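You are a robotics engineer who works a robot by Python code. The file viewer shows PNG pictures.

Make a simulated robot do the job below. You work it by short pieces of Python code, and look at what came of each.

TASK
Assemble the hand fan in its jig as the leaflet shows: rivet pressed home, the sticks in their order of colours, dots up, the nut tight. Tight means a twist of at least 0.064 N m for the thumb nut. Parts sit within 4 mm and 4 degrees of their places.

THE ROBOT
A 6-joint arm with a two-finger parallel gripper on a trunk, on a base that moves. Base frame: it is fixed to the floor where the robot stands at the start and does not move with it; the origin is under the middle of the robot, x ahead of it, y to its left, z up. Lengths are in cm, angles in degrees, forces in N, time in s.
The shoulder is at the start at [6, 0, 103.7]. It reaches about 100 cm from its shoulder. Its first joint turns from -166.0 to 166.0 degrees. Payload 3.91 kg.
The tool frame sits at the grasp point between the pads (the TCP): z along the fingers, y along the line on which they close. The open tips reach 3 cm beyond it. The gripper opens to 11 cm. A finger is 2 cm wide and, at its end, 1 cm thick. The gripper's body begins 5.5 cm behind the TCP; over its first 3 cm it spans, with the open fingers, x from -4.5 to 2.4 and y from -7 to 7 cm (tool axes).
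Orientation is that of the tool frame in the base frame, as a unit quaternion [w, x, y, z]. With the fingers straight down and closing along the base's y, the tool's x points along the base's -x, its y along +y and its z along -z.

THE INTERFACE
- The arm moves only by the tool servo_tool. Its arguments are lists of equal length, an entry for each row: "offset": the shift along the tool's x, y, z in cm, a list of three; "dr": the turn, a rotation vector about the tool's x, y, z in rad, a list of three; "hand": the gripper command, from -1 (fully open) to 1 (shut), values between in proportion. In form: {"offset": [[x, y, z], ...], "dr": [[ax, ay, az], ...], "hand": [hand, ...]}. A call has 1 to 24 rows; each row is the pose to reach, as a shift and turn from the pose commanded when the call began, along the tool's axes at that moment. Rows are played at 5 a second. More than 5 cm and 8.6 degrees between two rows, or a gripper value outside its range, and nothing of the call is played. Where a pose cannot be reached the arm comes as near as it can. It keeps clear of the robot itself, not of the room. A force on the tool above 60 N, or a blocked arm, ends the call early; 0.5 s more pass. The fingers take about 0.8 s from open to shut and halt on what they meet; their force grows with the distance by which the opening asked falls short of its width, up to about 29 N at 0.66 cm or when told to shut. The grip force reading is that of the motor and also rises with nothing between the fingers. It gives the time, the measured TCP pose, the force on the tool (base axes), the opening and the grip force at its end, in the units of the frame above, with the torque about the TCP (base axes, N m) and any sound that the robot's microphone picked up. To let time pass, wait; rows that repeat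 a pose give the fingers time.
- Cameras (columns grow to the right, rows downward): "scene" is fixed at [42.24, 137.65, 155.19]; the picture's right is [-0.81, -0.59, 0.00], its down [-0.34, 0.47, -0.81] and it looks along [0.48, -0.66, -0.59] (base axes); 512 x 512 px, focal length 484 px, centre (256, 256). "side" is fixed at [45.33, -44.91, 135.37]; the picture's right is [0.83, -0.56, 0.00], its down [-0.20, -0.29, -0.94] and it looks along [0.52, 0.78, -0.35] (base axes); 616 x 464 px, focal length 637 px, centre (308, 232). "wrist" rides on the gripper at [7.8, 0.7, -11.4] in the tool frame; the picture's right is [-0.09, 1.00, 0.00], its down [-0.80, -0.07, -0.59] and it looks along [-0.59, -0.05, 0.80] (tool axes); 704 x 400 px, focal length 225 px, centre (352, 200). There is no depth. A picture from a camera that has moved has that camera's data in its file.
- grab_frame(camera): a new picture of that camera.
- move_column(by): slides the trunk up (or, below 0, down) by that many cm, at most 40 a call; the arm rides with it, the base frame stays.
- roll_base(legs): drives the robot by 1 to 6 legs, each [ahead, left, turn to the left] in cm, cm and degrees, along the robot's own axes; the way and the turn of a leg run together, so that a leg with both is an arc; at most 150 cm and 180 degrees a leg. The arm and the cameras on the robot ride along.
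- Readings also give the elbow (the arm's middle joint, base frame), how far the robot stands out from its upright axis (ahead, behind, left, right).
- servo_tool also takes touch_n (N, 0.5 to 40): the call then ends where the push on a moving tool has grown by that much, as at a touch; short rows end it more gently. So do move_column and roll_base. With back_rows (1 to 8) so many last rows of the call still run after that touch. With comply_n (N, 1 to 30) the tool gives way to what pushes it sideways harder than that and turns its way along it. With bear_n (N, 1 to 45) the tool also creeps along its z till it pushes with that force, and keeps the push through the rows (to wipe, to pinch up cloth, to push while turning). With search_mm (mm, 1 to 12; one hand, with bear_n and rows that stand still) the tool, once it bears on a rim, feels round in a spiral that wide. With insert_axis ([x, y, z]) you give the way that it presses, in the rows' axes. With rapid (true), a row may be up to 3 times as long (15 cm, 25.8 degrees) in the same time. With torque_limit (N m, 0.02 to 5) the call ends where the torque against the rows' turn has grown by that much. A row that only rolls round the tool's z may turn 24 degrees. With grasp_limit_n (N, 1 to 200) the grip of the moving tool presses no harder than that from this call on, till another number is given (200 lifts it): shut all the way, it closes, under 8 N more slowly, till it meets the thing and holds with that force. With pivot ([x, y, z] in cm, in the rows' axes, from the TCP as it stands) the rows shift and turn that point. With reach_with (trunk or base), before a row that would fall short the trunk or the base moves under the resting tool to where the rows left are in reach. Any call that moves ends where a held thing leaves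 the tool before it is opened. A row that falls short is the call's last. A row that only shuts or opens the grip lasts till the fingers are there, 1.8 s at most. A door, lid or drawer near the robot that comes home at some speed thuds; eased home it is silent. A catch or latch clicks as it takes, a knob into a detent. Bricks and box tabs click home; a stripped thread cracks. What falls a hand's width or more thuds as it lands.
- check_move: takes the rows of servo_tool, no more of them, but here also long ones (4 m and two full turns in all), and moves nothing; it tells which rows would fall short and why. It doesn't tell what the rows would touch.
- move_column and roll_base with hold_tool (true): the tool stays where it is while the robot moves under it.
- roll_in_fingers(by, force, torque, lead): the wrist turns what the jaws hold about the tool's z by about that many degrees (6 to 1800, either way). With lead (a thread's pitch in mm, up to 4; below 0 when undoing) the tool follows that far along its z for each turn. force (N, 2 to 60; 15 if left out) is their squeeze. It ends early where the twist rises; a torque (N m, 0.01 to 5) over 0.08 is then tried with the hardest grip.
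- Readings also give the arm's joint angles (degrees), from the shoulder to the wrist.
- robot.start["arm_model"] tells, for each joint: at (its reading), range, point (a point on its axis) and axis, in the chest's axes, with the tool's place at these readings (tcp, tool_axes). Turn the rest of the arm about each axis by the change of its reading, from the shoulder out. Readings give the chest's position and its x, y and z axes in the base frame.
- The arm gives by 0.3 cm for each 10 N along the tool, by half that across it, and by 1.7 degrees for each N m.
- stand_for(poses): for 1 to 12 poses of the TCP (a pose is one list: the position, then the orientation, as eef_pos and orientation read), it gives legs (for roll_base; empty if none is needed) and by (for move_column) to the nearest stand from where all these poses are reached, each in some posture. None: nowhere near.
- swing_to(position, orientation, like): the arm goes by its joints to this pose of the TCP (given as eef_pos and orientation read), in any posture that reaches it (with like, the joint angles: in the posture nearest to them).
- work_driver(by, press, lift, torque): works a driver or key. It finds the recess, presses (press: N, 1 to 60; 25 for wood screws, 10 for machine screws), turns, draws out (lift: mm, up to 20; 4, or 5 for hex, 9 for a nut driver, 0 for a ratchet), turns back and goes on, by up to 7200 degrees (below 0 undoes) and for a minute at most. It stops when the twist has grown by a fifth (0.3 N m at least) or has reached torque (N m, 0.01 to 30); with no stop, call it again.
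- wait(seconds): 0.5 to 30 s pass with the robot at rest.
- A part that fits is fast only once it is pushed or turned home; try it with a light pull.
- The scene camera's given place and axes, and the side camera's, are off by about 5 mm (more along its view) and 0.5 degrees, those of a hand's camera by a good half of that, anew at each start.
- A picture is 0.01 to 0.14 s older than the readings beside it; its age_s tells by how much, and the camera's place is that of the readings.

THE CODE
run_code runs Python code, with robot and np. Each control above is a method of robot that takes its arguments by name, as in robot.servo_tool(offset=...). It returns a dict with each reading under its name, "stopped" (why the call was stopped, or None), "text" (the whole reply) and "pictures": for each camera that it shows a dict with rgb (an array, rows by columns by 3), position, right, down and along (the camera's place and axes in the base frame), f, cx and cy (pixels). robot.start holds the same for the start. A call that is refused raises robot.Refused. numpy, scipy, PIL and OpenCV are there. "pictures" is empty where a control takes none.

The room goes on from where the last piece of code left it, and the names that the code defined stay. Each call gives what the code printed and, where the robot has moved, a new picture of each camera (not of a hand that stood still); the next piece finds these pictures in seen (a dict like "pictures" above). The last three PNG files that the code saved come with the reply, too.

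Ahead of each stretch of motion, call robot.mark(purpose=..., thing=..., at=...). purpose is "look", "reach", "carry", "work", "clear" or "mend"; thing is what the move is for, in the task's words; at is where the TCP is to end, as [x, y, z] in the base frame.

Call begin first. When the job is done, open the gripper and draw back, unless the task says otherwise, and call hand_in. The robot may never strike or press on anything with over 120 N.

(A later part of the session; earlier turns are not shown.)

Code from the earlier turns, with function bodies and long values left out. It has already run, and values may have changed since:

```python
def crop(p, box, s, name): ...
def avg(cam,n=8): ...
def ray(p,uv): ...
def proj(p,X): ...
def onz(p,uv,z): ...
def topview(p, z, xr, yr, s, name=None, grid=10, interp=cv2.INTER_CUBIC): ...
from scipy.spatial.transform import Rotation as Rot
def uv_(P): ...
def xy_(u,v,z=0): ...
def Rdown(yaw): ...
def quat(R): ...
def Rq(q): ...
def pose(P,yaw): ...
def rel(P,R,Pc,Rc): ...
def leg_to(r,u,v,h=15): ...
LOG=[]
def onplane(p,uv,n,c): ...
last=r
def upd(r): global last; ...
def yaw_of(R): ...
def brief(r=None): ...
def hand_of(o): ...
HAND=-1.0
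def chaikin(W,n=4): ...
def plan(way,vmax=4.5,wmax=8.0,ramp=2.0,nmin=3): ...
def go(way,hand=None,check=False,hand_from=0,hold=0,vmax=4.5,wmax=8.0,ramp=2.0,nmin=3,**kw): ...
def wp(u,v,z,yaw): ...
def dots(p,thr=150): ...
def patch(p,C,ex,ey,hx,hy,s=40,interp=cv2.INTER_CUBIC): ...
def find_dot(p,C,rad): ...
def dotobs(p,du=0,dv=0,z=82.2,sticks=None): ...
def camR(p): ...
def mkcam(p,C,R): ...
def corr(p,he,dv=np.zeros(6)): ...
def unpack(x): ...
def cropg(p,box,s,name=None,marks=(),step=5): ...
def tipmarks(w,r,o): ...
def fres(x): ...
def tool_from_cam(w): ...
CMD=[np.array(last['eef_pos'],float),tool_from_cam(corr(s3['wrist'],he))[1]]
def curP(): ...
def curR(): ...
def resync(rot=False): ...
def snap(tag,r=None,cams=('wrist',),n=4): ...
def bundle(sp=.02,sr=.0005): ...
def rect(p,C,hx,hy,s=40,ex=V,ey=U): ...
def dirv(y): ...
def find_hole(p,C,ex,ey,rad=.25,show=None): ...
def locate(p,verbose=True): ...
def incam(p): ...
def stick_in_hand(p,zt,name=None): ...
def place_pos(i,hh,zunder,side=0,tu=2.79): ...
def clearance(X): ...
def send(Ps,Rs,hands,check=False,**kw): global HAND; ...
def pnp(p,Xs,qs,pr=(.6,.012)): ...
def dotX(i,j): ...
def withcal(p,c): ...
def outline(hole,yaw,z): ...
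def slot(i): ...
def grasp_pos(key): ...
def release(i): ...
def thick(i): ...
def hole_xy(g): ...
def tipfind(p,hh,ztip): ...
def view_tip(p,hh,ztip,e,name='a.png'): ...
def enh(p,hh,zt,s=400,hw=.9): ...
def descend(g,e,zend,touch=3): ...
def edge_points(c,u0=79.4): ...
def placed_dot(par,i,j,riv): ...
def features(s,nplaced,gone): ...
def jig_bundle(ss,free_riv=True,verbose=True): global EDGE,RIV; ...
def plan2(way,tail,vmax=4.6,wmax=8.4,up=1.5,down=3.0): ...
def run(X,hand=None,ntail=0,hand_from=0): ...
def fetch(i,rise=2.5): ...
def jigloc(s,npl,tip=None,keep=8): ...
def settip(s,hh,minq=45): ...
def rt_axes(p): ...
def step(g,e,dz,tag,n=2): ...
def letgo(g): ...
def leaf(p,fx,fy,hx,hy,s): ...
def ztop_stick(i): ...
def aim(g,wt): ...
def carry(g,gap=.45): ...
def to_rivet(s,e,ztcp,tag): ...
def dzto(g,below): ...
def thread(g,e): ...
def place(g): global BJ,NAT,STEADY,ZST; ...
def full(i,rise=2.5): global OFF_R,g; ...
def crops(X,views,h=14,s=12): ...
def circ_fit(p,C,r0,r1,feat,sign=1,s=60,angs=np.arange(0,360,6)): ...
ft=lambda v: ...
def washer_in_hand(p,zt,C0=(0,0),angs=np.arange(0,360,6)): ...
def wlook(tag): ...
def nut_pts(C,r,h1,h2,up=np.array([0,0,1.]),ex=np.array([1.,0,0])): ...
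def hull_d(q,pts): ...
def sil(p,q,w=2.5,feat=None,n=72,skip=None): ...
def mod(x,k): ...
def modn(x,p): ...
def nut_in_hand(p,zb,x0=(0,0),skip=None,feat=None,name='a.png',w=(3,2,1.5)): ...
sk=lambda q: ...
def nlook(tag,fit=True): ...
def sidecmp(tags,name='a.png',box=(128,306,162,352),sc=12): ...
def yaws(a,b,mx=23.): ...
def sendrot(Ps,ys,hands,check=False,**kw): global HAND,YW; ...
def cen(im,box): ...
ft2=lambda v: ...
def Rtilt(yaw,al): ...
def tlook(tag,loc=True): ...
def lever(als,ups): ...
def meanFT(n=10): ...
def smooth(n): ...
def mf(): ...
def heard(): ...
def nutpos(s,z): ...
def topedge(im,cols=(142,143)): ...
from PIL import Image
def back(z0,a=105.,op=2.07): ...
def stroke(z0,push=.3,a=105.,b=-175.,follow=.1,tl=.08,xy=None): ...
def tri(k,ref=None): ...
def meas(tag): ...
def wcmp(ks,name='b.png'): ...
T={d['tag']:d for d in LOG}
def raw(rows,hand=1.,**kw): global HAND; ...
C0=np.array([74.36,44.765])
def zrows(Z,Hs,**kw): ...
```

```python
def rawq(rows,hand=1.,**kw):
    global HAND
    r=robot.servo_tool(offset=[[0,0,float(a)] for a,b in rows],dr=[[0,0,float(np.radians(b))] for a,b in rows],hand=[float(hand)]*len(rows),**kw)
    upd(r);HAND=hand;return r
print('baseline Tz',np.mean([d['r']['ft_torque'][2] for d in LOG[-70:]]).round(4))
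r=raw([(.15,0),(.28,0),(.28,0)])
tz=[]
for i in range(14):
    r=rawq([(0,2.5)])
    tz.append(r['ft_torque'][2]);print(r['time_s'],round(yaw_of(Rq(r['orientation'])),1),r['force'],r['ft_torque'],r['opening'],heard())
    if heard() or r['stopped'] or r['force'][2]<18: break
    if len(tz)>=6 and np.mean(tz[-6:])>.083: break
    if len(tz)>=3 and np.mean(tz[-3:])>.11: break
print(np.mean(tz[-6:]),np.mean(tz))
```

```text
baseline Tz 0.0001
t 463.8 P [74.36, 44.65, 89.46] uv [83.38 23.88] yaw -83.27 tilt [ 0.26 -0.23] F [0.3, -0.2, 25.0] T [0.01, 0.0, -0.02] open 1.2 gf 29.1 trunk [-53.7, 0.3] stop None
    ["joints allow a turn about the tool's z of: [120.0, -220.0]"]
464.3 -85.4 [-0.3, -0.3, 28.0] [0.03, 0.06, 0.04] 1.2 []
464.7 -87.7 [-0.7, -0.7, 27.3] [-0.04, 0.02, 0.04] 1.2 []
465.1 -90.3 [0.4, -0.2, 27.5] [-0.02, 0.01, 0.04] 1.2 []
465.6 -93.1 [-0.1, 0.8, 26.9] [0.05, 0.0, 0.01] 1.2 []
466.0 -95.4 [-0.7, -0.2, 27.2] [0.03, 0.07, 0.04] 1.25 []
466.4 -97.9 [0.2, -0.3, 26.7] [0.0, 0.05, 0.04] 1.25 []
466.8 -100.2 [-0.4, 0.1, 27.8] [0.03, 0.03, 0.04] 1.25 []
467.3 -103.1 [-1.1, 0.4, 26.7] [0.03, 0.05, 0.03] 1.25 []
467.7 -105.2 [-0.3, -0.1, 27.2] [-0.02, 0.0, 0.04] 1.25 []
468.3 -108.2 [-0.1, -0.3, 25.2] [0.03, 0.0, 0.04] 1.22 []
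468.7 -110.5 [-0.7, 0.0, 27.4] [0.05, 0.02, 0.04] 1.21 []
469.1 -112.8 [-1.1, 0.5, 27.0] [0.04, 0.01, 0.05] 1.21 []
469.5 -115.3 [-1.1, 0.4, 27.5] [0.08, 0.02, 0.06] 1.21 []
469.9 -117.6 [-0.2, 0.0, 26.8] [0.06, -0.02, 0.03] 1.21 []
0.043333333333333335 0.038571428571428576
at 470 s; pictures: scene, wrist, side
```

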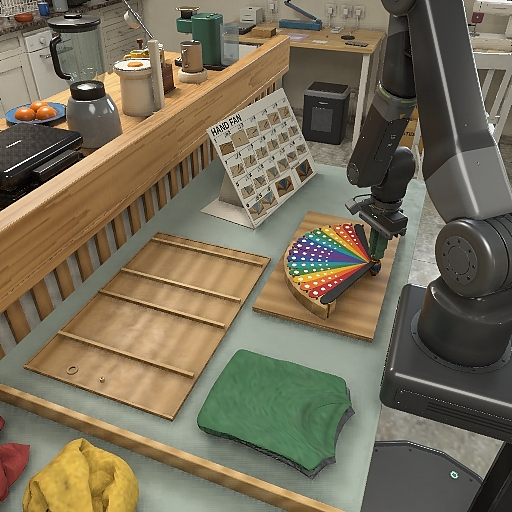

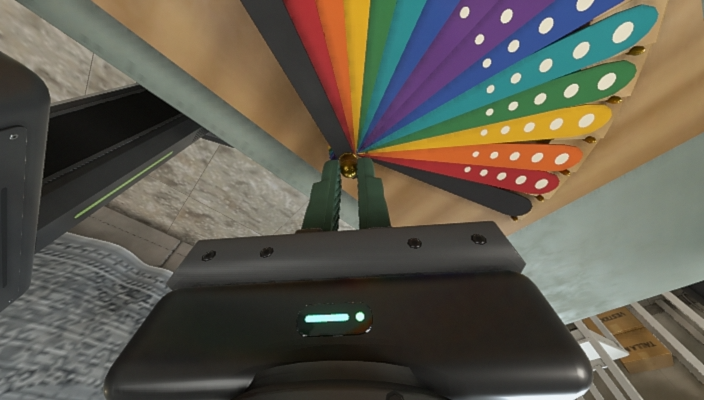

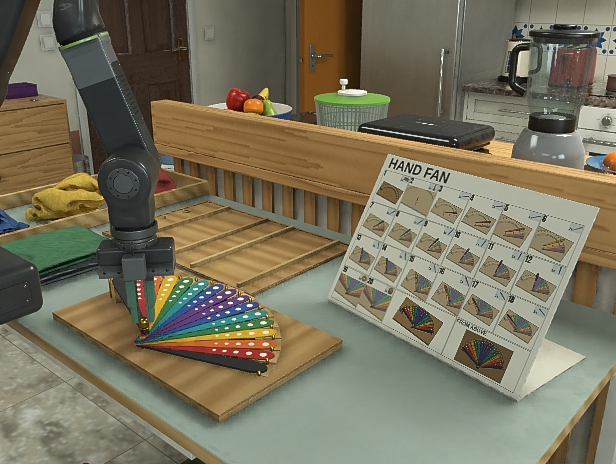

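```python
r=rawq([(0,0)]*3);print('still',r['force'],r['ft_torque'])
tz=[];added=0
for i in range(18):
    dz=.09 if last['force'][2]<45 and added<.7 else 0.
    added+=dz
    r=rawq([(dz,2.5)])
    tz.append(r['ft_torque'][2]);print(r['time_s'],round(yaw_of(Rq(r['orientation'])),1),r['eef_pos'],r['force'],r['ft_torque'],r['opening'],heard())
    if heard() or r['stopped'] or r['force'][2]<20 or r['opening']>1.36: break
    if len(tz)>=4 and np.mean(tz[-4:])>=.075: break
    if len(tz)>=2 and np.mean(tz[-2:])>.10: break
print(np.mean(tz[-4:]),added)
```

```text
still [-0.8, 0.9, 27.0] [0.02, 0.01, -0.01]
471.3 -120.8 [74.43, 44.65, 89.48] [-0.7, 1.2, 26.7] [0.02, -0.01, 0.0] 1.22 []
471.8 -123.1 [74.42, 44.64, 89.48] [-0.2, 0.8, 30.3] [0.02, 0.04, 0.01] 1.22 []
472.2 -125.3 [74.5, 44.56, 89.41] [-0.9, 0.3, 34.2] [0.01, 0.03, 0.03] 1.26 []
472.6 -127.9 [74.56, 44.51, 89.3] [-0.4, 0.4, 34.0] [0.06, 0.02, 0.04] 1.27 []
473.0 -130.2 [74.52, 44.54, 89.29] [-1.3, 0.3, 34.8] [0.03, 0.1, 0.03] 1.27 []
473.5 -133.1 [74.36, 44.59, 89.35] [-0.7, 1.9, 39.6] [0.12, 0.07, 0.02] 1.29 []
474.0 -135.3 [74.38, 44.57, 89.34] [-1.3, 1.4, 40.4] [0.12, 0.04, 0.05] 1.31 []
474.6 -138.1 [74.45, 44.63, 88.37] [-1.2, 1.8, 13.5] [0.11, 0.12, 0.08] 1.38 []
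0.045 0.7199999999999999
at 475 s; pictures: scene, wrist, side
```

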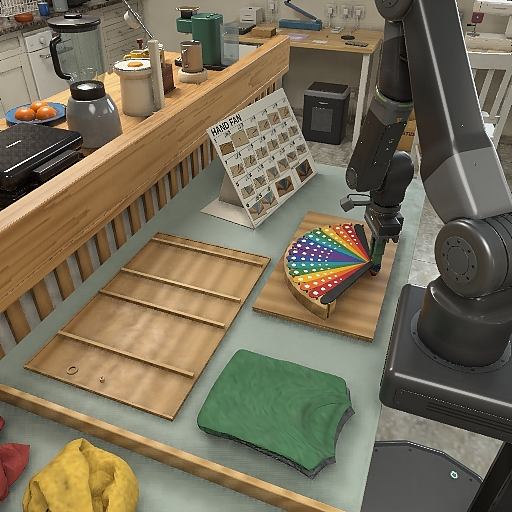

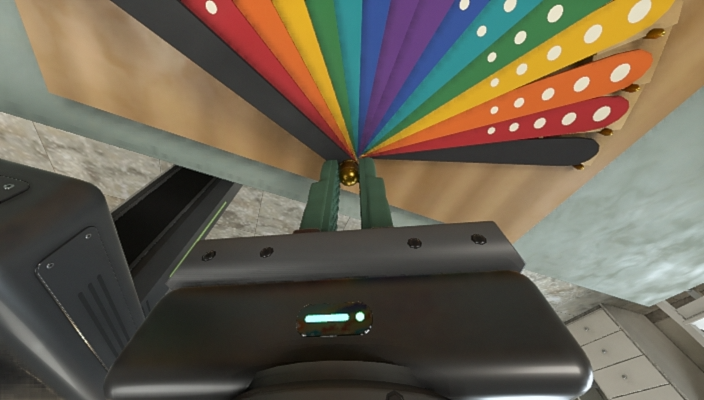

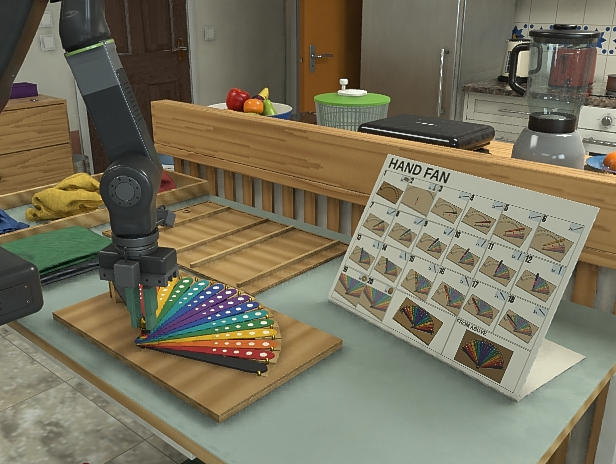

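```python
YW=-138.4;CMD[0]=np.array([74.46,44.60,87.93]);CMD[1]=Rdown(YW)
robot.mark(purpose='reach',thing='thumb nut',at=[74.36,44.77,89.5])
h1,h2=hand_of(1.9),hand_of(.75)
Ps=[np.r_[74.42,44.68,88.3],np.r_[C0,88.45],np.r_[C0,88.6]]+[np.r_[C0,z] for z in [89.3,90.0,90.1,90.1,90.1,89.9,89.6,89.2,88.85,88.85,88.85]]
Y=[YW]*3+[-128,-108,-92,-85]+[-85]*7
Hs=[1,h1,h1,h1,h1,h2,h2,h2]+[h2]*6
r=sendrot(Ps,Y,Hs);brief();print(heard())
```

```text
Traceback (most recent call last):
  File "code168", line 7, in <module>
    r=sendrot(Ps,Y,Hs);brief();print(heard())
  File "code110", line 13, in sendrot
    r=robot.servo_tool(offset=off,dr=dr,hand=hands,**kw);upd(r);HAND=hands[-1]
Refused: row 4 steps farther than a row can; nothing moved
at 475 s; pictures: scene, wrist, side
```

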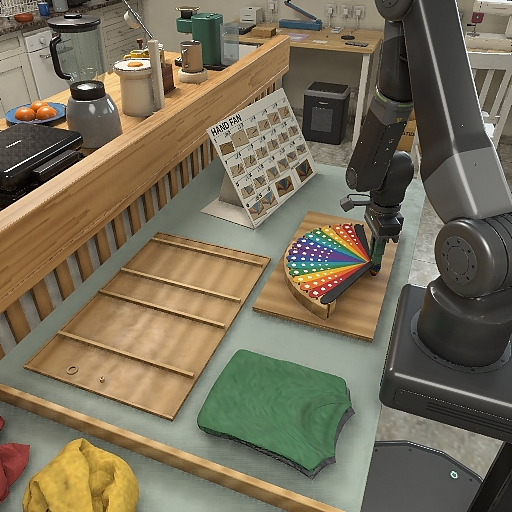

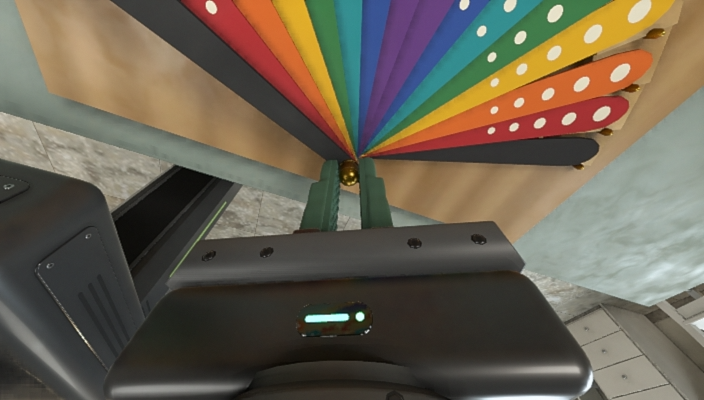

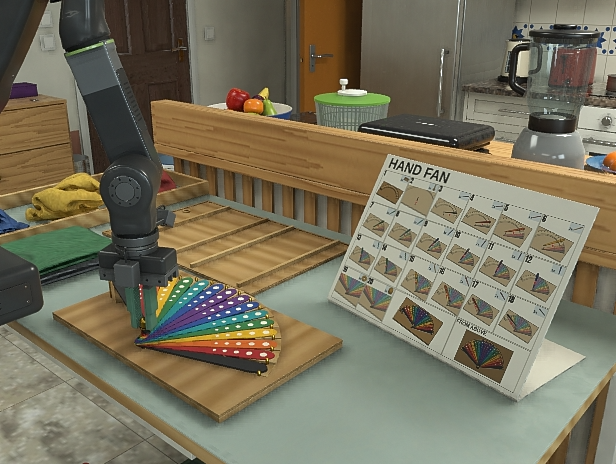

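```python
Ps=[np.r_[74.42,44.68,88.3],np.r_[C0,88.45],np.r_[C0,88.6]]+[np.r_[C0,z] for z in [89.3,90.0,90.1,90.1,90.1,90.1,89.9,89.6,89.2,88.85,88.85,88.85]]
Y=[YW]*3+[-131,-123,-115,-104,-94,-88]+[-88]*6
Hs=[1,h1,h1,h1,h1,h2,h2,h2,h2]+[h2]*6
r=sendrot(Ps,Y,Hs);brief();print(heard())
```

```text
t 477.7 P [74.25, 44.82, 89.7] uv [83.32 24.08] yaw -88.06 tilt [ 0.41 -0.07] F [-1.0, -0.8, 27.2] T [-0.04, -0.01, -0.01] open 0.85 gf 4.0 trunk [-53.7, 0.3] stop None
    ['mean force: [-0.15, 0.02, 29.8]', "joints allow a turn about the tool's z of: [110.0, -230.0]"]
[]
at 478 s; pictures: scene, wrist, side
```

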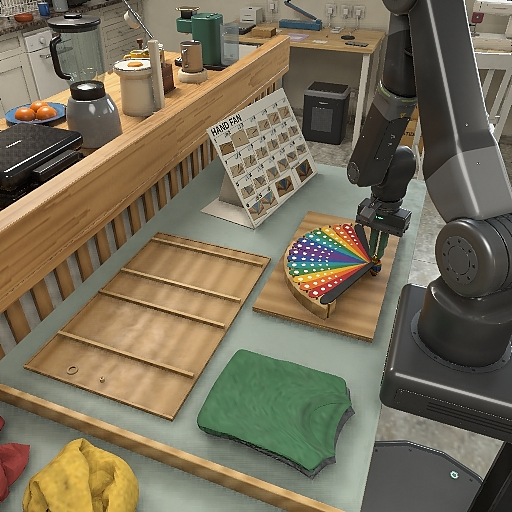

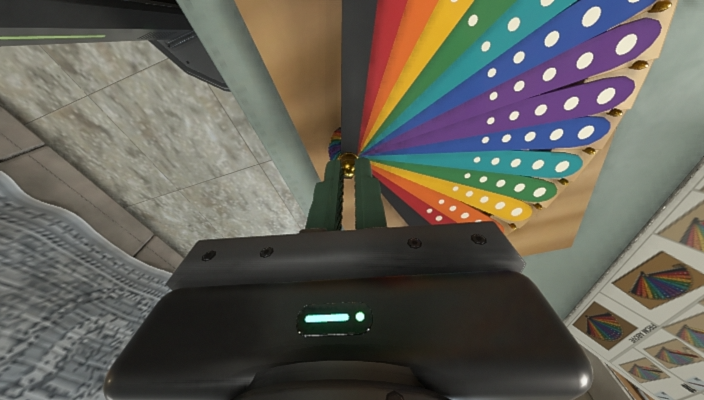

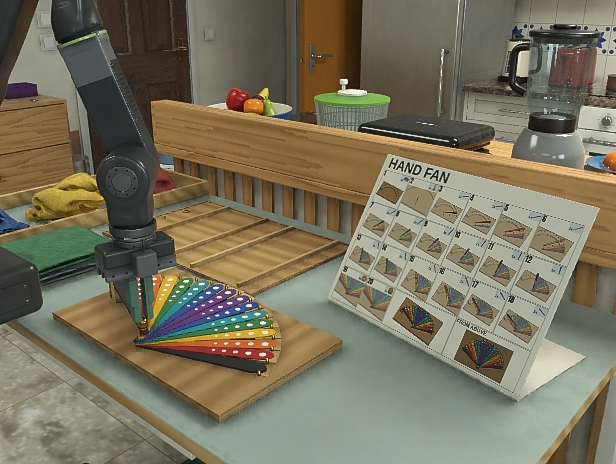

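```python
robot.mark(purpose='work',thing='thumb nut',at=[74.36,44.77,89.4])
def pr(r): print(r['time_s'],round(yaw_of(Rq(r['orientation'])),1),r['eef_pos'],r['force'],r['ft_torque'],r['opening'],r['grip_force'],heard(),r['stopped'] or '')
DZ=0.;DY=0.
def step(dz,dy,hand=None,**kw):
    global DZ,DY
    r=rawq([(dz,dy)],hand=HAND if hand is None else hand,**kw);DZ+=dz;DY+=dy;pr(r);return r
for i in range(9):
    r=step(.06 if last['force'][2]<35 else 0.,4)
    if r['opening']>=1.07 or heard() or r['stopped']: break
print('DZ',DZ,'DY',DY)
if 1.0<=last['opening']<1.25 and not heard():
    step(0,0,hand=1.)
    for i in range(5):
        if last['force'][2]>46 or last['opening']>1.3 or last['opening']<.8: break
        step(min(.2,(48-last['force'][2])*.03),0)
```

```text
478.4 -91.5 [74.26, 44.87, 89.68] [-0.3, -0.6, 31.2] [0.01, 0.04, -0.02] 0.9 6.0 [] 
479.0 -95.5 [74.24, 44.78, 89.67] [0.3, 0.9, 33.2] [0.02, 0.01, 0.0] 0.92 6.3 [] 
479.5 -99.7 [74.28, 44.78, 89.65] [-0.7, 0.1, 33.6] [0.01, 0.0, 0.01] 0.95 7.2 [] 
480.1 -103.5 [74.3, 44.78, 89.65] [-0.7, -0.8, 34.7] [0.02, 0.01, 0.02] 0.98 7.0 [] 
480.5 -107.2 [74.26, 44.68, 89.67] [-1.1, 0.2, 37.3] [0.04, 0.08, 0.03] 1.0 8.4 [] 
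481.2 -111.6 [74.27, 44.72, 89.66] [0.5, -0.4, 34.6] [-0.02, 0.01, -0.01] 1.01 9.2 [] 
481.7 -115.4 [74.23, 44.69, 89.65] [-0.1, 0.2, 39.8] [0.03, 0.01, -0.01] 1.02 9.4 [] 
482.2 -119.2 [74.23, 44.7, 89.65] [0.5, 0.3, 35.7] [0.03, 0.0, 0.03] 1.03 10.1 [] 
482.9 -123.8 [74.32, 44.8, 89.56] [-0.1, -0.3, 35.7] [0.01, 0.01, -0.01] 1.04 9.8 [] 
DZ 0.36 DY 36.0
487.2 -123.5 [74.41, 44.68, 89.83] [1.2, -0.2, 40.8] [-0.11, -0.06, 0.01] 0.0 22.5 []
at 487 s; pictures: scene, wrist, side
```

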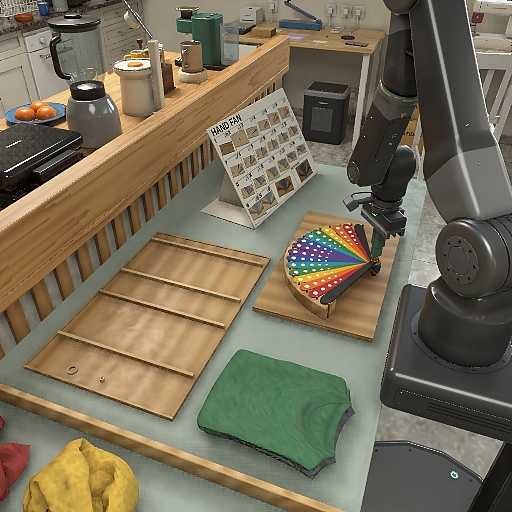

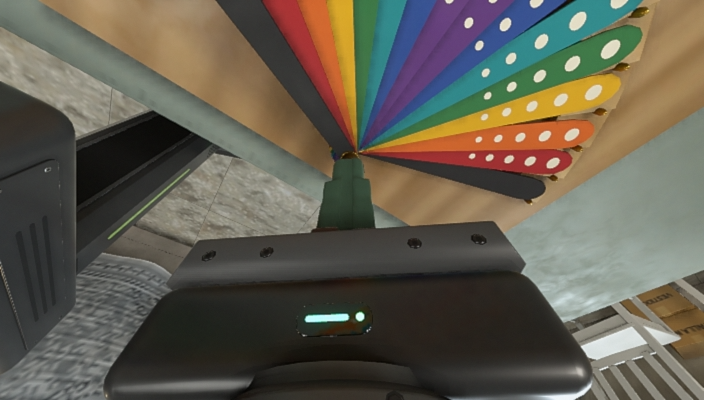

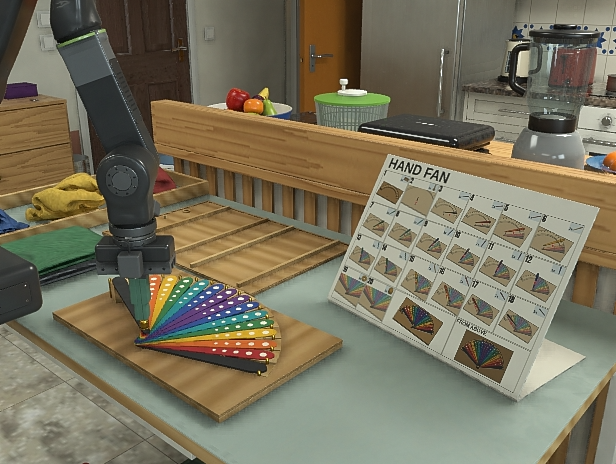

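```python
YW=-88-DY;CMD[0]=np.r_[C0,88.85-DZ];CMD[1]=Rdown(YW)
robot.mark(purpose='mend',thing='thumb nut',at=[74.36,44.77,89.3])
h=hand_of(1.15)
r=zrows([89.0,89.6,89.95,89.95,89.8,89.5,89.22,89.22,89.22],[1,1,1]+[h]*6)
if 1.15<last['opening']<1.36:
    r=zrows([89.2,89.0,88.85,88.85],[1]*4,grasp_limit_n=13)
    if 1.15<last['opening']<1.4:
        r=zrows([88.85,88.7,88.52,88.52,88.52],[1]*5,grasp_limit_n=200)
        if 1.1<last['opening']<1.42 and last['force'][2]>17:
            robot.mark(purpose='work',thing='thumb nut',at=[74.36,44.77,89.3])
            t0=last['time_s'];y0=yaw_of(Rq(last['orientation']))
            r=raw([(0,3*(i+1)) for i in range(14)],torque_limit=.078);print(last['time_s']-t0,r['stopped'],heard(),'turned',y0-yaw_of(Rq(last['orientation'])))
```

```text
t 489.8 P [74.31, 44.83, 89.37] uv [83.38 24.07] yaw -124.05 tilt [ 0.26 -0.25] F [0.8, -0.3, 8.4] T [-0.02, 0.0, -0.01] open 1.4 gf 10.2 trunk [-53.7, 0.3] stop None
    ['mean force: [0.16, -0.26, 8.01]', "joints allow a turn about the tool's z of: [80.0, -260.0]"]
    []
at 490 s; pictures: scene, wrist, side
```

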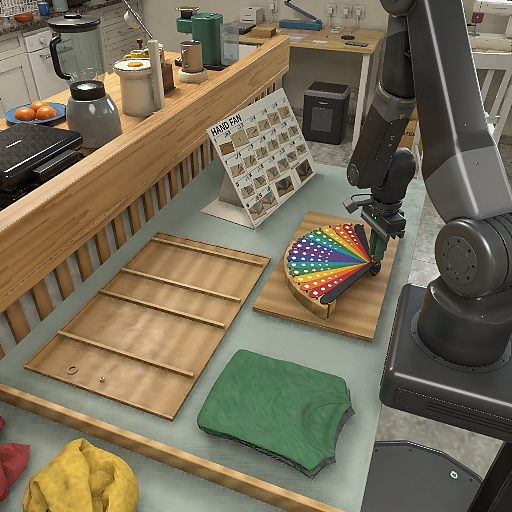

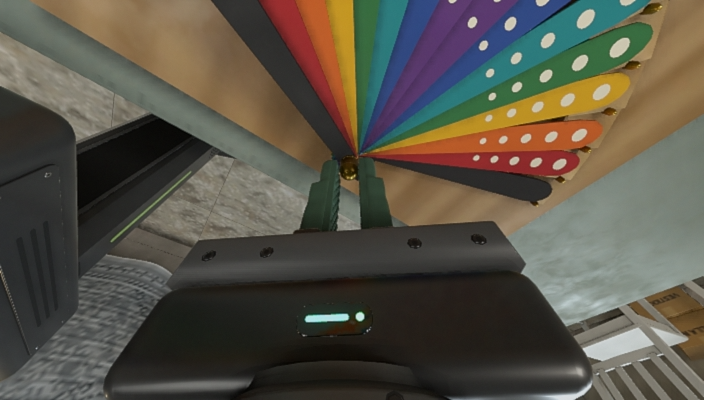

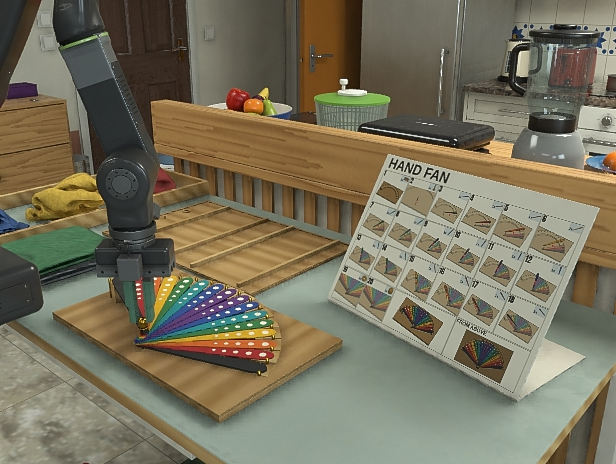

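```python
r=zrows([89.25,89.05,88.8,88.58,88.58,88.58],[1]*6,grasp_limit_n=200)
if 1.1<last['opening']<1.42 and last['force'][2]>17:
    robot.mark(purpose='work',thing='thumb nut',at=[74.36,44.77,89.3])
    t0=last['time_s'];y0=yaw_of(Rq(last['orientation']))
    r=raw([(0,3*(i+1)) for i in range(14)],torque_limit=.078);print(last['time_s']-t0,r['stopped'],heard(),'turned',y0-yaw_of(Rq(last['orientation'])))
```

```text
t 491.2 P [74.3, 44.71, 89.26] uv [83.34 23.96] yaw -123.95 tilt [-0.04 -0.41] F [-0.1, -0.9, 28.4] T [-0.01, 0.06, 0.01] open 1.35 gf 29.3 trunk [-53.7, 0.3] stop None
    ['mean force: [0.23, 0.42, 27.16]', "joints allow a turn about the tool's z of: [80.0, -260.0]"]
    []
t 492.1 P [74.39, 44.73, 89.83] uv [83.43 23.95] yaw -125.49 tilt [ 0.06 -0.36] F [-1.6, 0.3, 18.1] T [0.02, 0.02, 0.01] open 0.0 gf 2.8 trunk [-53.7, 0.3] stop stopped in row 2: the torque grew by the amount asked; the commanded pose is now the measured one
    ["joints allow a turn about the tool's z of: [80.0, -260.0]", 'stopped in row 2: the torque grew by the amount asked; the commanded pose is now the measured one']
0.9000000000000341 stopped in row 2: the torque grew by the amount asked; the commanded pose is now the measured one [] turned 1.5368400554603028
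at 492 s; pictures: scene, wrist, side
```

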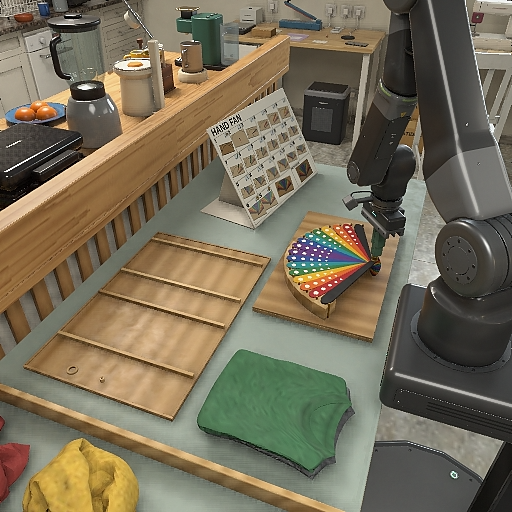

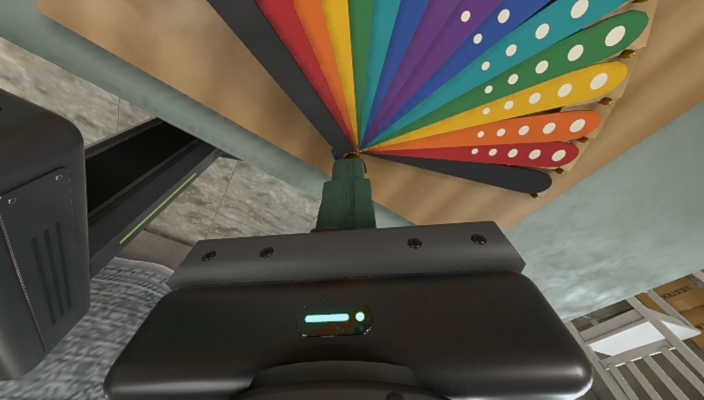

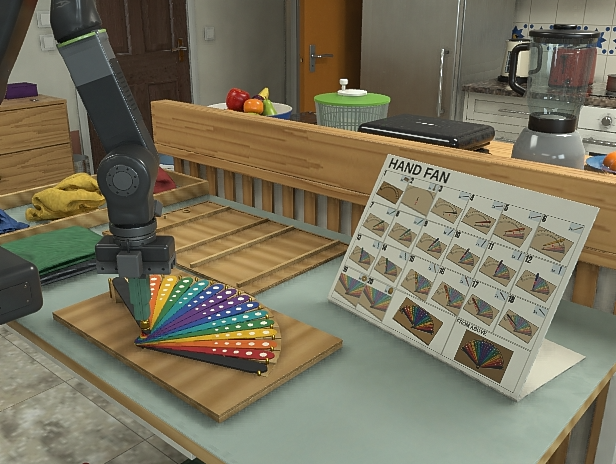

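```python
CMD[0]=np.array([74.39,44.73,89.28]);CMD[1]=Rq(last['orientation'])
robot.mark(purpose='mend',thing='rivet',at=[74.36,44.77,87.9])
h=hand_of(2.0)
Z=[89.7,90.05,90.1,90.1,90.0,89.8,89.5,89.1,88.7,88.3,87.9,87.5,87.1,87.1,87.1,87.1]
Y=[-125.5,-125.5,-133,-141,-149,-157,-165,-173,-181,-187]+[-187]*6
r=send([np.r_[C0,z] for z in Z],[Rdown(y) for y in Y],[1,1]+[h]*14);YW=-187.;brief();print(heard())
```

```text
t 495.3 P [74.38, 44.71, 87.87] uv [83.42 23.94] yaw 172.89 tilt [0.14 0.34] F [-1.1, -1.9, 28.7] T [0.17, -0.03, 0.02] open 1.97 gf 0.0 trunk [-53.7, 0.3] stop None
    ['mean force: [-0.54, -1.34, 28.6]', "joints allow a turn about the tool's z of: [20.0, -330.0]"]
[]
at 495 s; pictures: scene, wrist, side
```

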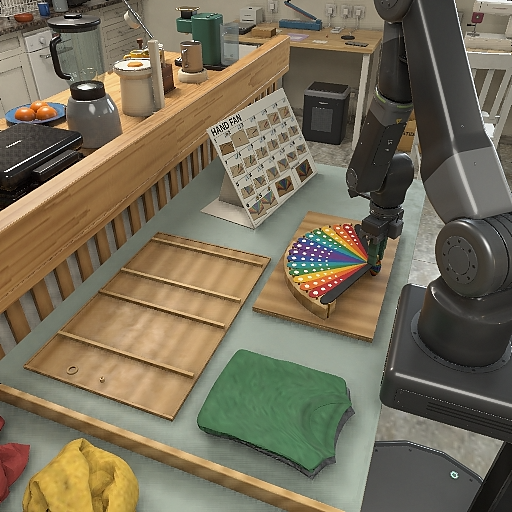

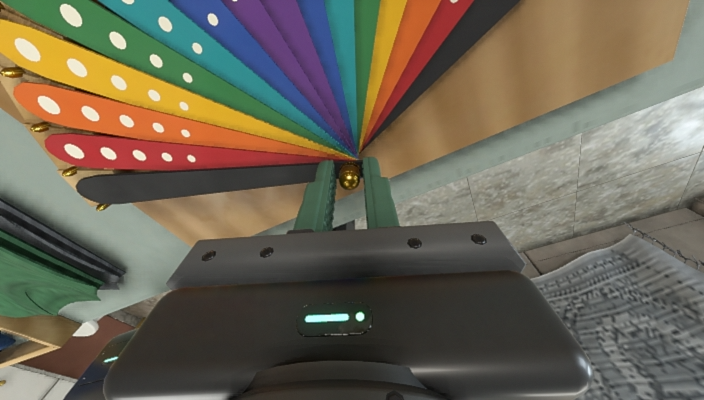

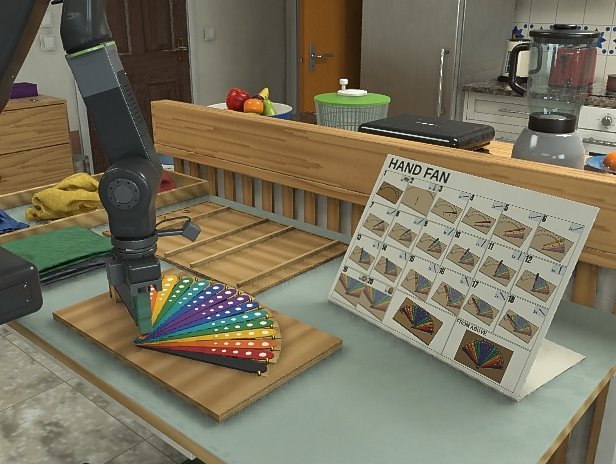

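```python
R0=Rdown(-187.);tipP=np.r_[C0,87.1-3.19]
def lean(deg,z):
    Q=Rot.from_rotvec(np.radians(deg)*np.array([np.cos(np.radians(-7)),np.sin(np.radians(-7)),0])).as_matrix()
    return np.r_[C0,z-3.19]+Q@np.array([0,0,3.19]),Q@R0
W=[lean(.4,87.0),lean(.8,86.85),lean(.8,86.65),lean(.8,86.5),lean(.8,86.5),lean(.8,86.5),lean(.8,86.5)]
r=send([w[0] for w in W],[w[1] for w in W],[HAND]*len(W));brief();print(heard())
```

```text
t 496.8 P [74.35, 44.68, 87.85] uv [83.38 23.91] yaw 172.89 tilt [0.41 1.01] F [-0.7, 0.1, 43.5] T [0.07, -0.05, 0.02] open 1.97 gf 0.2 trunk [-53.7, 0.3] stop None
    ['mean force: [-0.67, -0.77, 44.11]', "joints allow a turn about the tool's z of: [20.0, -320.0]"]
[]
at 497 s; pictures: scene, wrist, side
```

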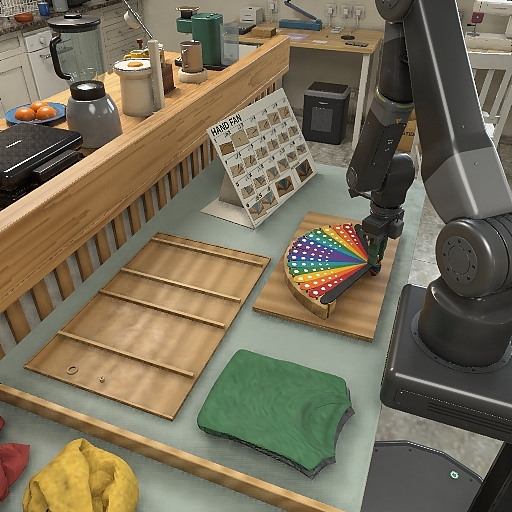

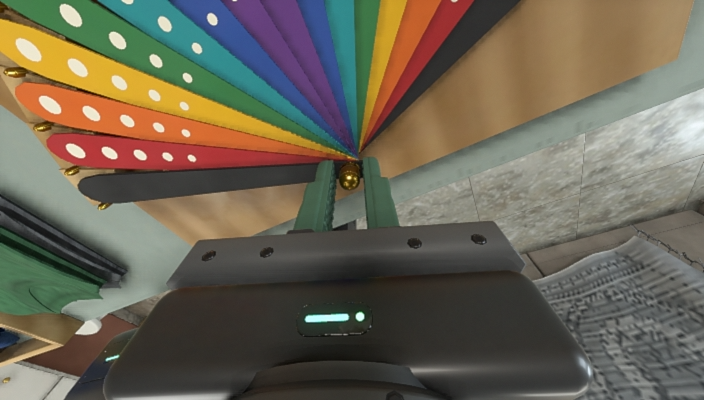

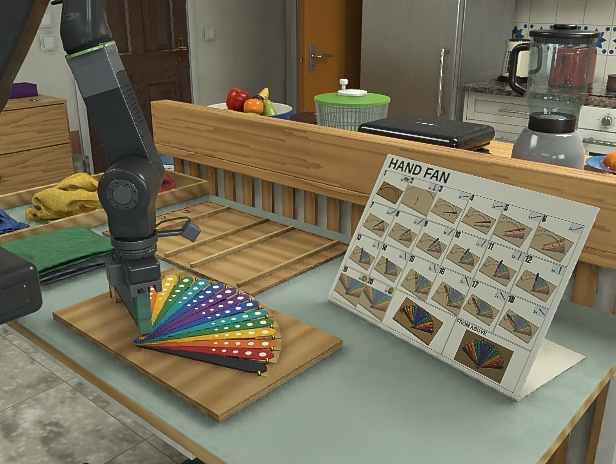

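```python
W=[lean(.5,86.6),lean(.4,86.6),lean(.4,86.6)]
r=send([w[0] for w in W],[w[1] for w in W],[HAND,1,1]);brief();print(heard())
if not heard():
    for z in [86.9,87.2,87.45,87.65,87.85]:
        W=[lean(.3,z)]*2
        r=send([w[0] for w in W],[w[1] for w in W],[1,1]);pr(r)
        if heard(): break
```

```text
t 497.6 P [74.37, 44.73, 87.87] uv [83.41 23.96] yaw 172.55 tilt [0.27 0.67] F [-1.6, -1.1, 42.4] T [0.12, 0.01, -0.04] open 1.38 gf 29.0 trunk [-53.7, 0.3] stop None
    ["joints allow a turn about the tool's z of: [20.0, -320.0]"]
[]
498.1 172.7 [74.37, 44.72, 87.87] [-1.3, 0.6, 34.0] [0.14, -0.03, 0.02] 1.38 29.1 [] 
498.6 172.7 [74.38, 44.71, 87.88] [-1.6, 1.3, 25.3] [0.12, -0.03, 0.03] 1.38 29.4 [] 
499.1 172.7 [74.39, 44.7, 87.9] [-1.4, 0.8, 15.4] [0.07, -0.01, -0.02] 1.38 29.2 [] 
499.7 172.7 [74.4, 44.7, 87.91] [-3.9, -0.8, 8.9] [0.02, 0.05, -0.01] 1.38 28.2 [] 
500.2 172.7 [74.4, 44.69, 87.91] [-1.4, 0.6, 7.4] [0.1, 0.03, 0.02] 1.37 29.2 []
at 500 s; pictures: scene, wrist, side
```

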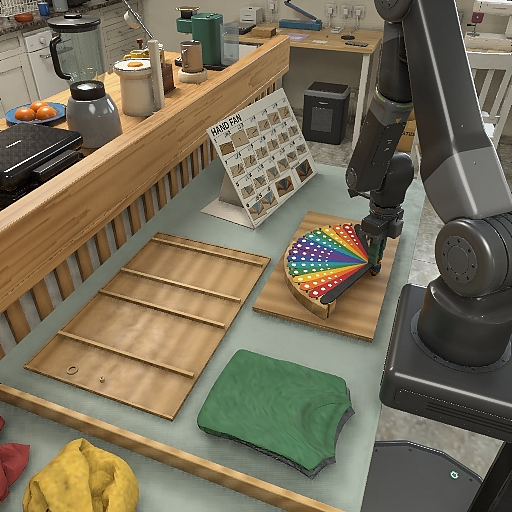

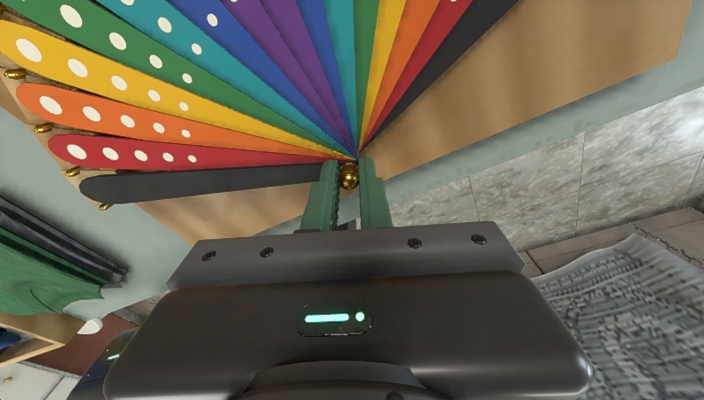

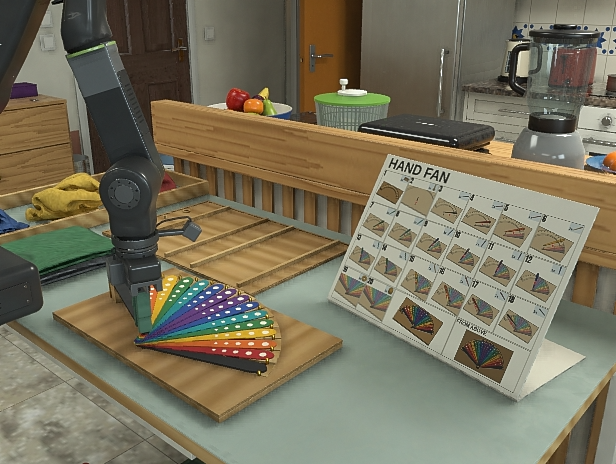

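```python
for z in [88.0,88.1]:
    W=[lean(.3,z)]*3
    r=send([w[0] for w in W],[w[1] for w in W],[1]*3);pr(r);print(mf())
    if heard() or r['force'][2]<1.5: break
s=snap('y0',cams=('wrist','side'),n=8);T['y0']=s
Image.fromarray((np.clip(cropg(s['wrist'],(319,140,383,200),12)/220,0,1)**.7*255).astype(np.uint8)).save('a.png')
```

```text
500.9 172.7 [74.4, 44.67, 88.07] [0.6, -0.2, 2.3] [0.02, -0.01, -0.05] 1.37 28.7 [] 
[-0.498  0.447 -1.412]
501.6 172.8 [74.36, 44.67, 88.12] [0.7, 0.3, -1.1] [0.05, 0.01, -0.02] 1.37 29.6 [] 
[0.217 0.702 0.646]
   y0 read-cmd [ 0.   -0.08  0.02] cam-cmd [-0.02  0.08 -0.09] rot read [ 0.28  0.12 -0.22] rot cam [ 0.34  0.04 -0.57]
at 502 s; pictures: scene, wrist, side, a.png
```

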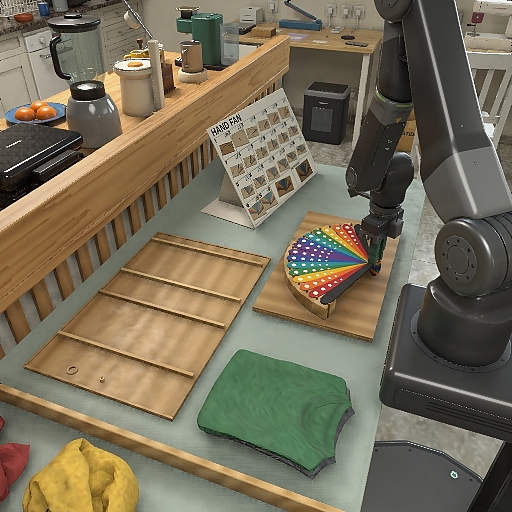

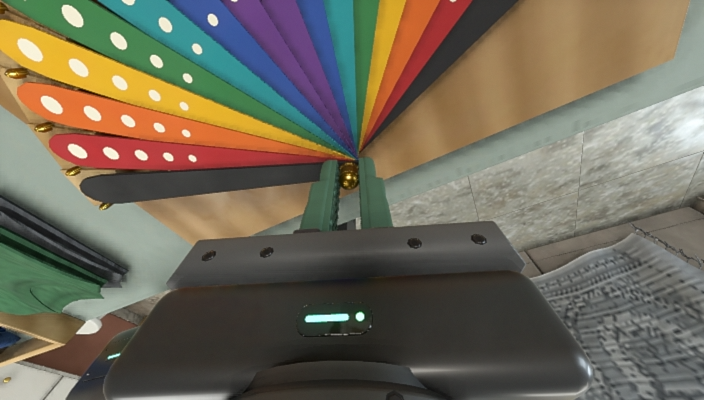

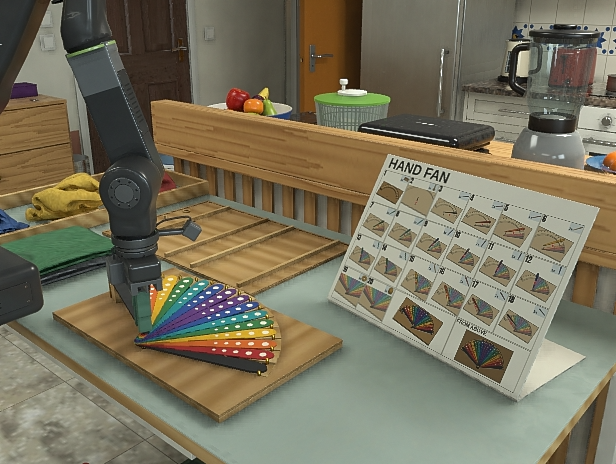

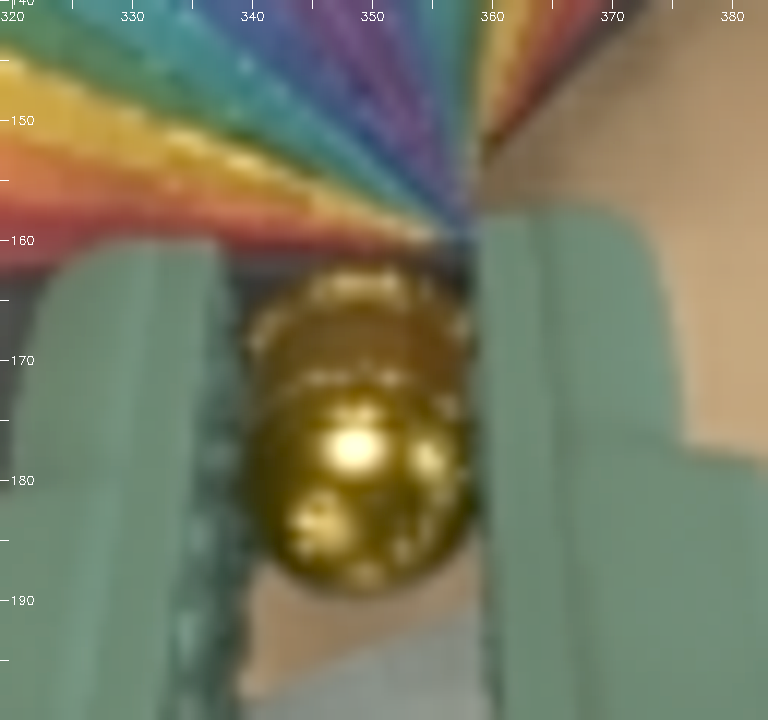

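```python
ax=np.array([np.cos(np.radians(-7)),np.sin(np.radians(-7)),0]);ay=np.cross([0,0,1],ax)
def rock(deg,z):
    Q=Rot.from_rotvec(np.radians(deg)*ax).as_matrix();A=np.r_[C0,z-3.19]+1.3*ay
    return A+Q@(np.r_[C0,z]-A),Q@R0
W=[rock(0,87.8),rock(0,87.4),rock(-.5,87.25),rock(-1.2,87.25),rock(-2,87.25),rock(-2.6,87.25),rock(-3.2,87.25),rock(-3.2,87.25),rock(-3.2,87.25)]
r=send([w[0] for w in W],[w[1] for w in W],[1]*len(W));pr(r);print(mf())
s=snap('y1',cams=('wrist','side'),n=8);T['y1']=s
Image.fromarray((np.clip(np.hstack([cropg(T[k]['wrist'],(319,140,383,200),11) for k in ['y0','y1']])/220,0,1)**.7*255).astype(np.uint8)).save('a.png')
```

```text
503.5 172.7 [74.38, 44.9, 88.05] [-0.9, -7.5, 28.0] [0.43, -0.07, -0.05] 1.38 29.3 [] 
[  0.441   9.009 -27.64 ]
   y1 read-cmd [-0.   -0.04  0.73] cam-cmd [0.01 0.06 0.52] rot read [ 0.75 -0.6  -0.32] rot cam [ 0.65 -0.73 -0.54]
at 504 s; pictures: scene, wrist, side, a.png
```

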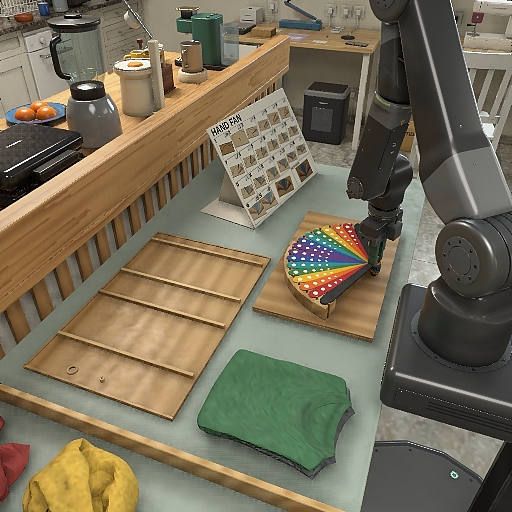

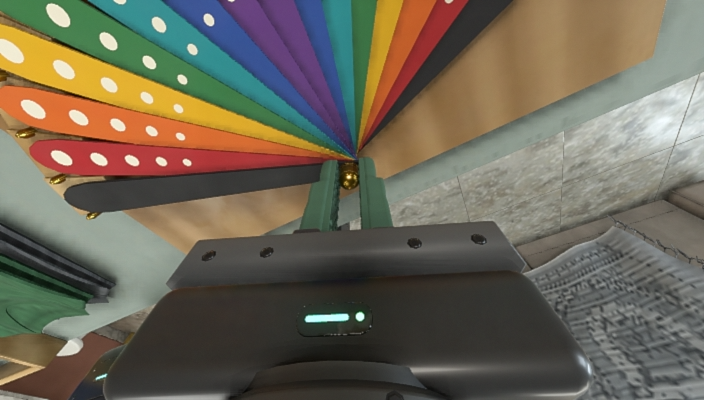

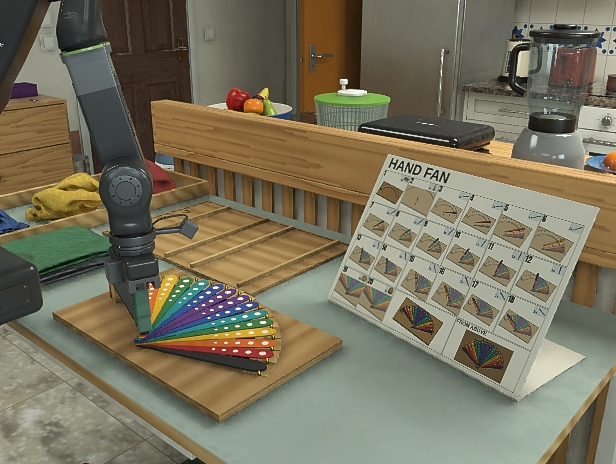

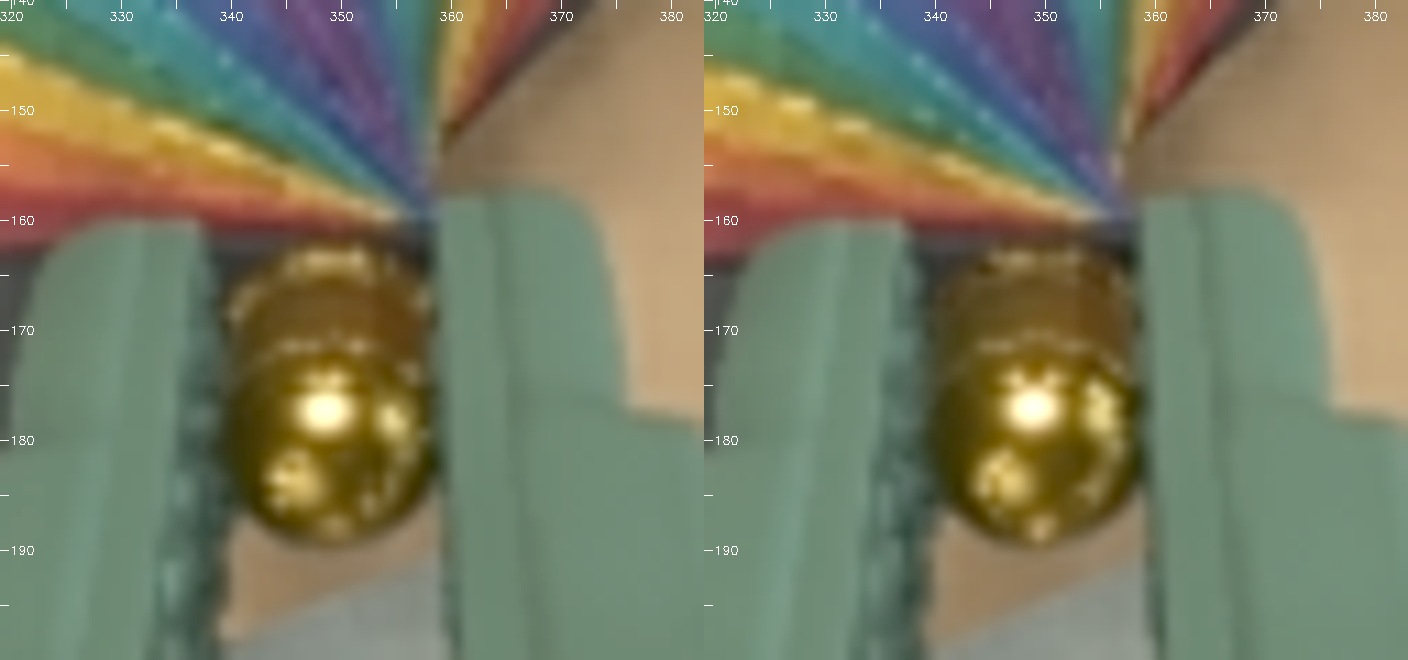

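```python
W=[rock(-2.4,87.3),rock(-1.5,87.3),rock(-.6,87.3),rock(0,87.3),rock(0,87.3),rock(0,87.3)]
r=send([w[0] for w in W],[w[1] for w in W],[1]*len(W));pr(r)
def mfb():
    for l in last['text'].split('\n'):
        if l.startswith('mean force'): return np.array(eval(l.split(':')[1]))
print(mfb())
for i in range(4):
    r=robot.wait(seconds=1.0);upd(r);print('wait',r['time_s'],r['eef_pos'],r['force'],r['ft_torque'],mfb(),heard())
for i in range(5):
    r=rawq([(0,0)]*4);print('rows',r['time_s'],r['eef_pos'],r['force'],r['ft_torque'],mfb(),heard())
print(r['text'])
```

```text
504.8 172.8 [74.35, 44.83, 88.12] [-1.5, 0.5, 22.0] [0.12, 0.0, 0.0] 1.38 28.9 [] 
[-1.9   1.18 22.26]
wait 505.8 [74.35, 44.81, 88.12] [-1.1, 0.2, 22.1] [0.14, -0.01, 0.0] [-1.44  0.99 22.17] []
wait 506.8 [74.35, 44.81, 88.12] [-0.3, 0.9, 22.3] [0.15, -0.02, -0.01] [-1.52  0.23 21.94] []
wait 507.8 [74.35, 44.8, 88.11] [-0.5, 0.6, 22.5] [0.17, -0.03, 0.02] [-1.23  0.05 21.83] []
wait 508.8 [74.35, 44.8, 88.11] [-0.9, 0.6, 22.0] [0.15, -0.02, 0.03] [-1.21  0.35 21.97] []
rows 509.7 [74.35, 44.8, 88.11] [-1.4, 1.2, 21.7] [0.15, 0.04, 0.03] [-1.24  0.36 22.27] []
rows 510.6 [74.35, 44.8, 88.11] [-1.3, 1.4, 21.7] [0.19, 0.0, 0.04] [-1.31  0.33 21.96] []
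rows 511.5 [74.35, 44.8, 88.11] [-1.8, 0.3, 22.5] [0.14, -0.02, -0.02] [-1.53  0.06 22.2 ] []
rows 512.4 [74.35, 44.79, 88.11] [-1.9, 0.2, 22.4] [0.09, 0.01, 0.03] [-1.46  0.27 22.06] []
rows 513.3 [74.35, 44.79, 88.11] [-1.2, 0.6, 22.7] [0.16, 0.0, -0.02] [-1.3  -0.04 21.84] []
time_s: 513.3
eef_pos: [74.35, 44.79, 88.11]
orientation: [-0.002, 0.998, -0.063, 0.0]
force: [-1.2, 0.6, 22.7]
mean force: [-1.3, -0.04, 21.84]
ft_torque: [0.16, 0.0, -0.02]
opening: 1.37
grip_force: 29.2
joint angles: [47.5, 48.3, 0.0, 115.3, 0.4, 16.5, 154.8]
elbow: [73.39, 53.06, 144.58]
joints allow a turn about the tool's z of: [20.0, -330.0]
trunk travel left (down, up): [-53.7, 0.3]
robot x, y, heading: [43.26, 66.65, 15.5]
stands out: [34.8, 28.0, 28.0, 35.6]
chest position: [43.12, 66.76, 112.13]
chest axes: [[0.9642, 0.2653, 0.0003], [-0.2653, 0.9642, 0.0004], [-0.0001, -0.0005, 1.0]]
at 513 s; pictures: scene, wrist, side
```

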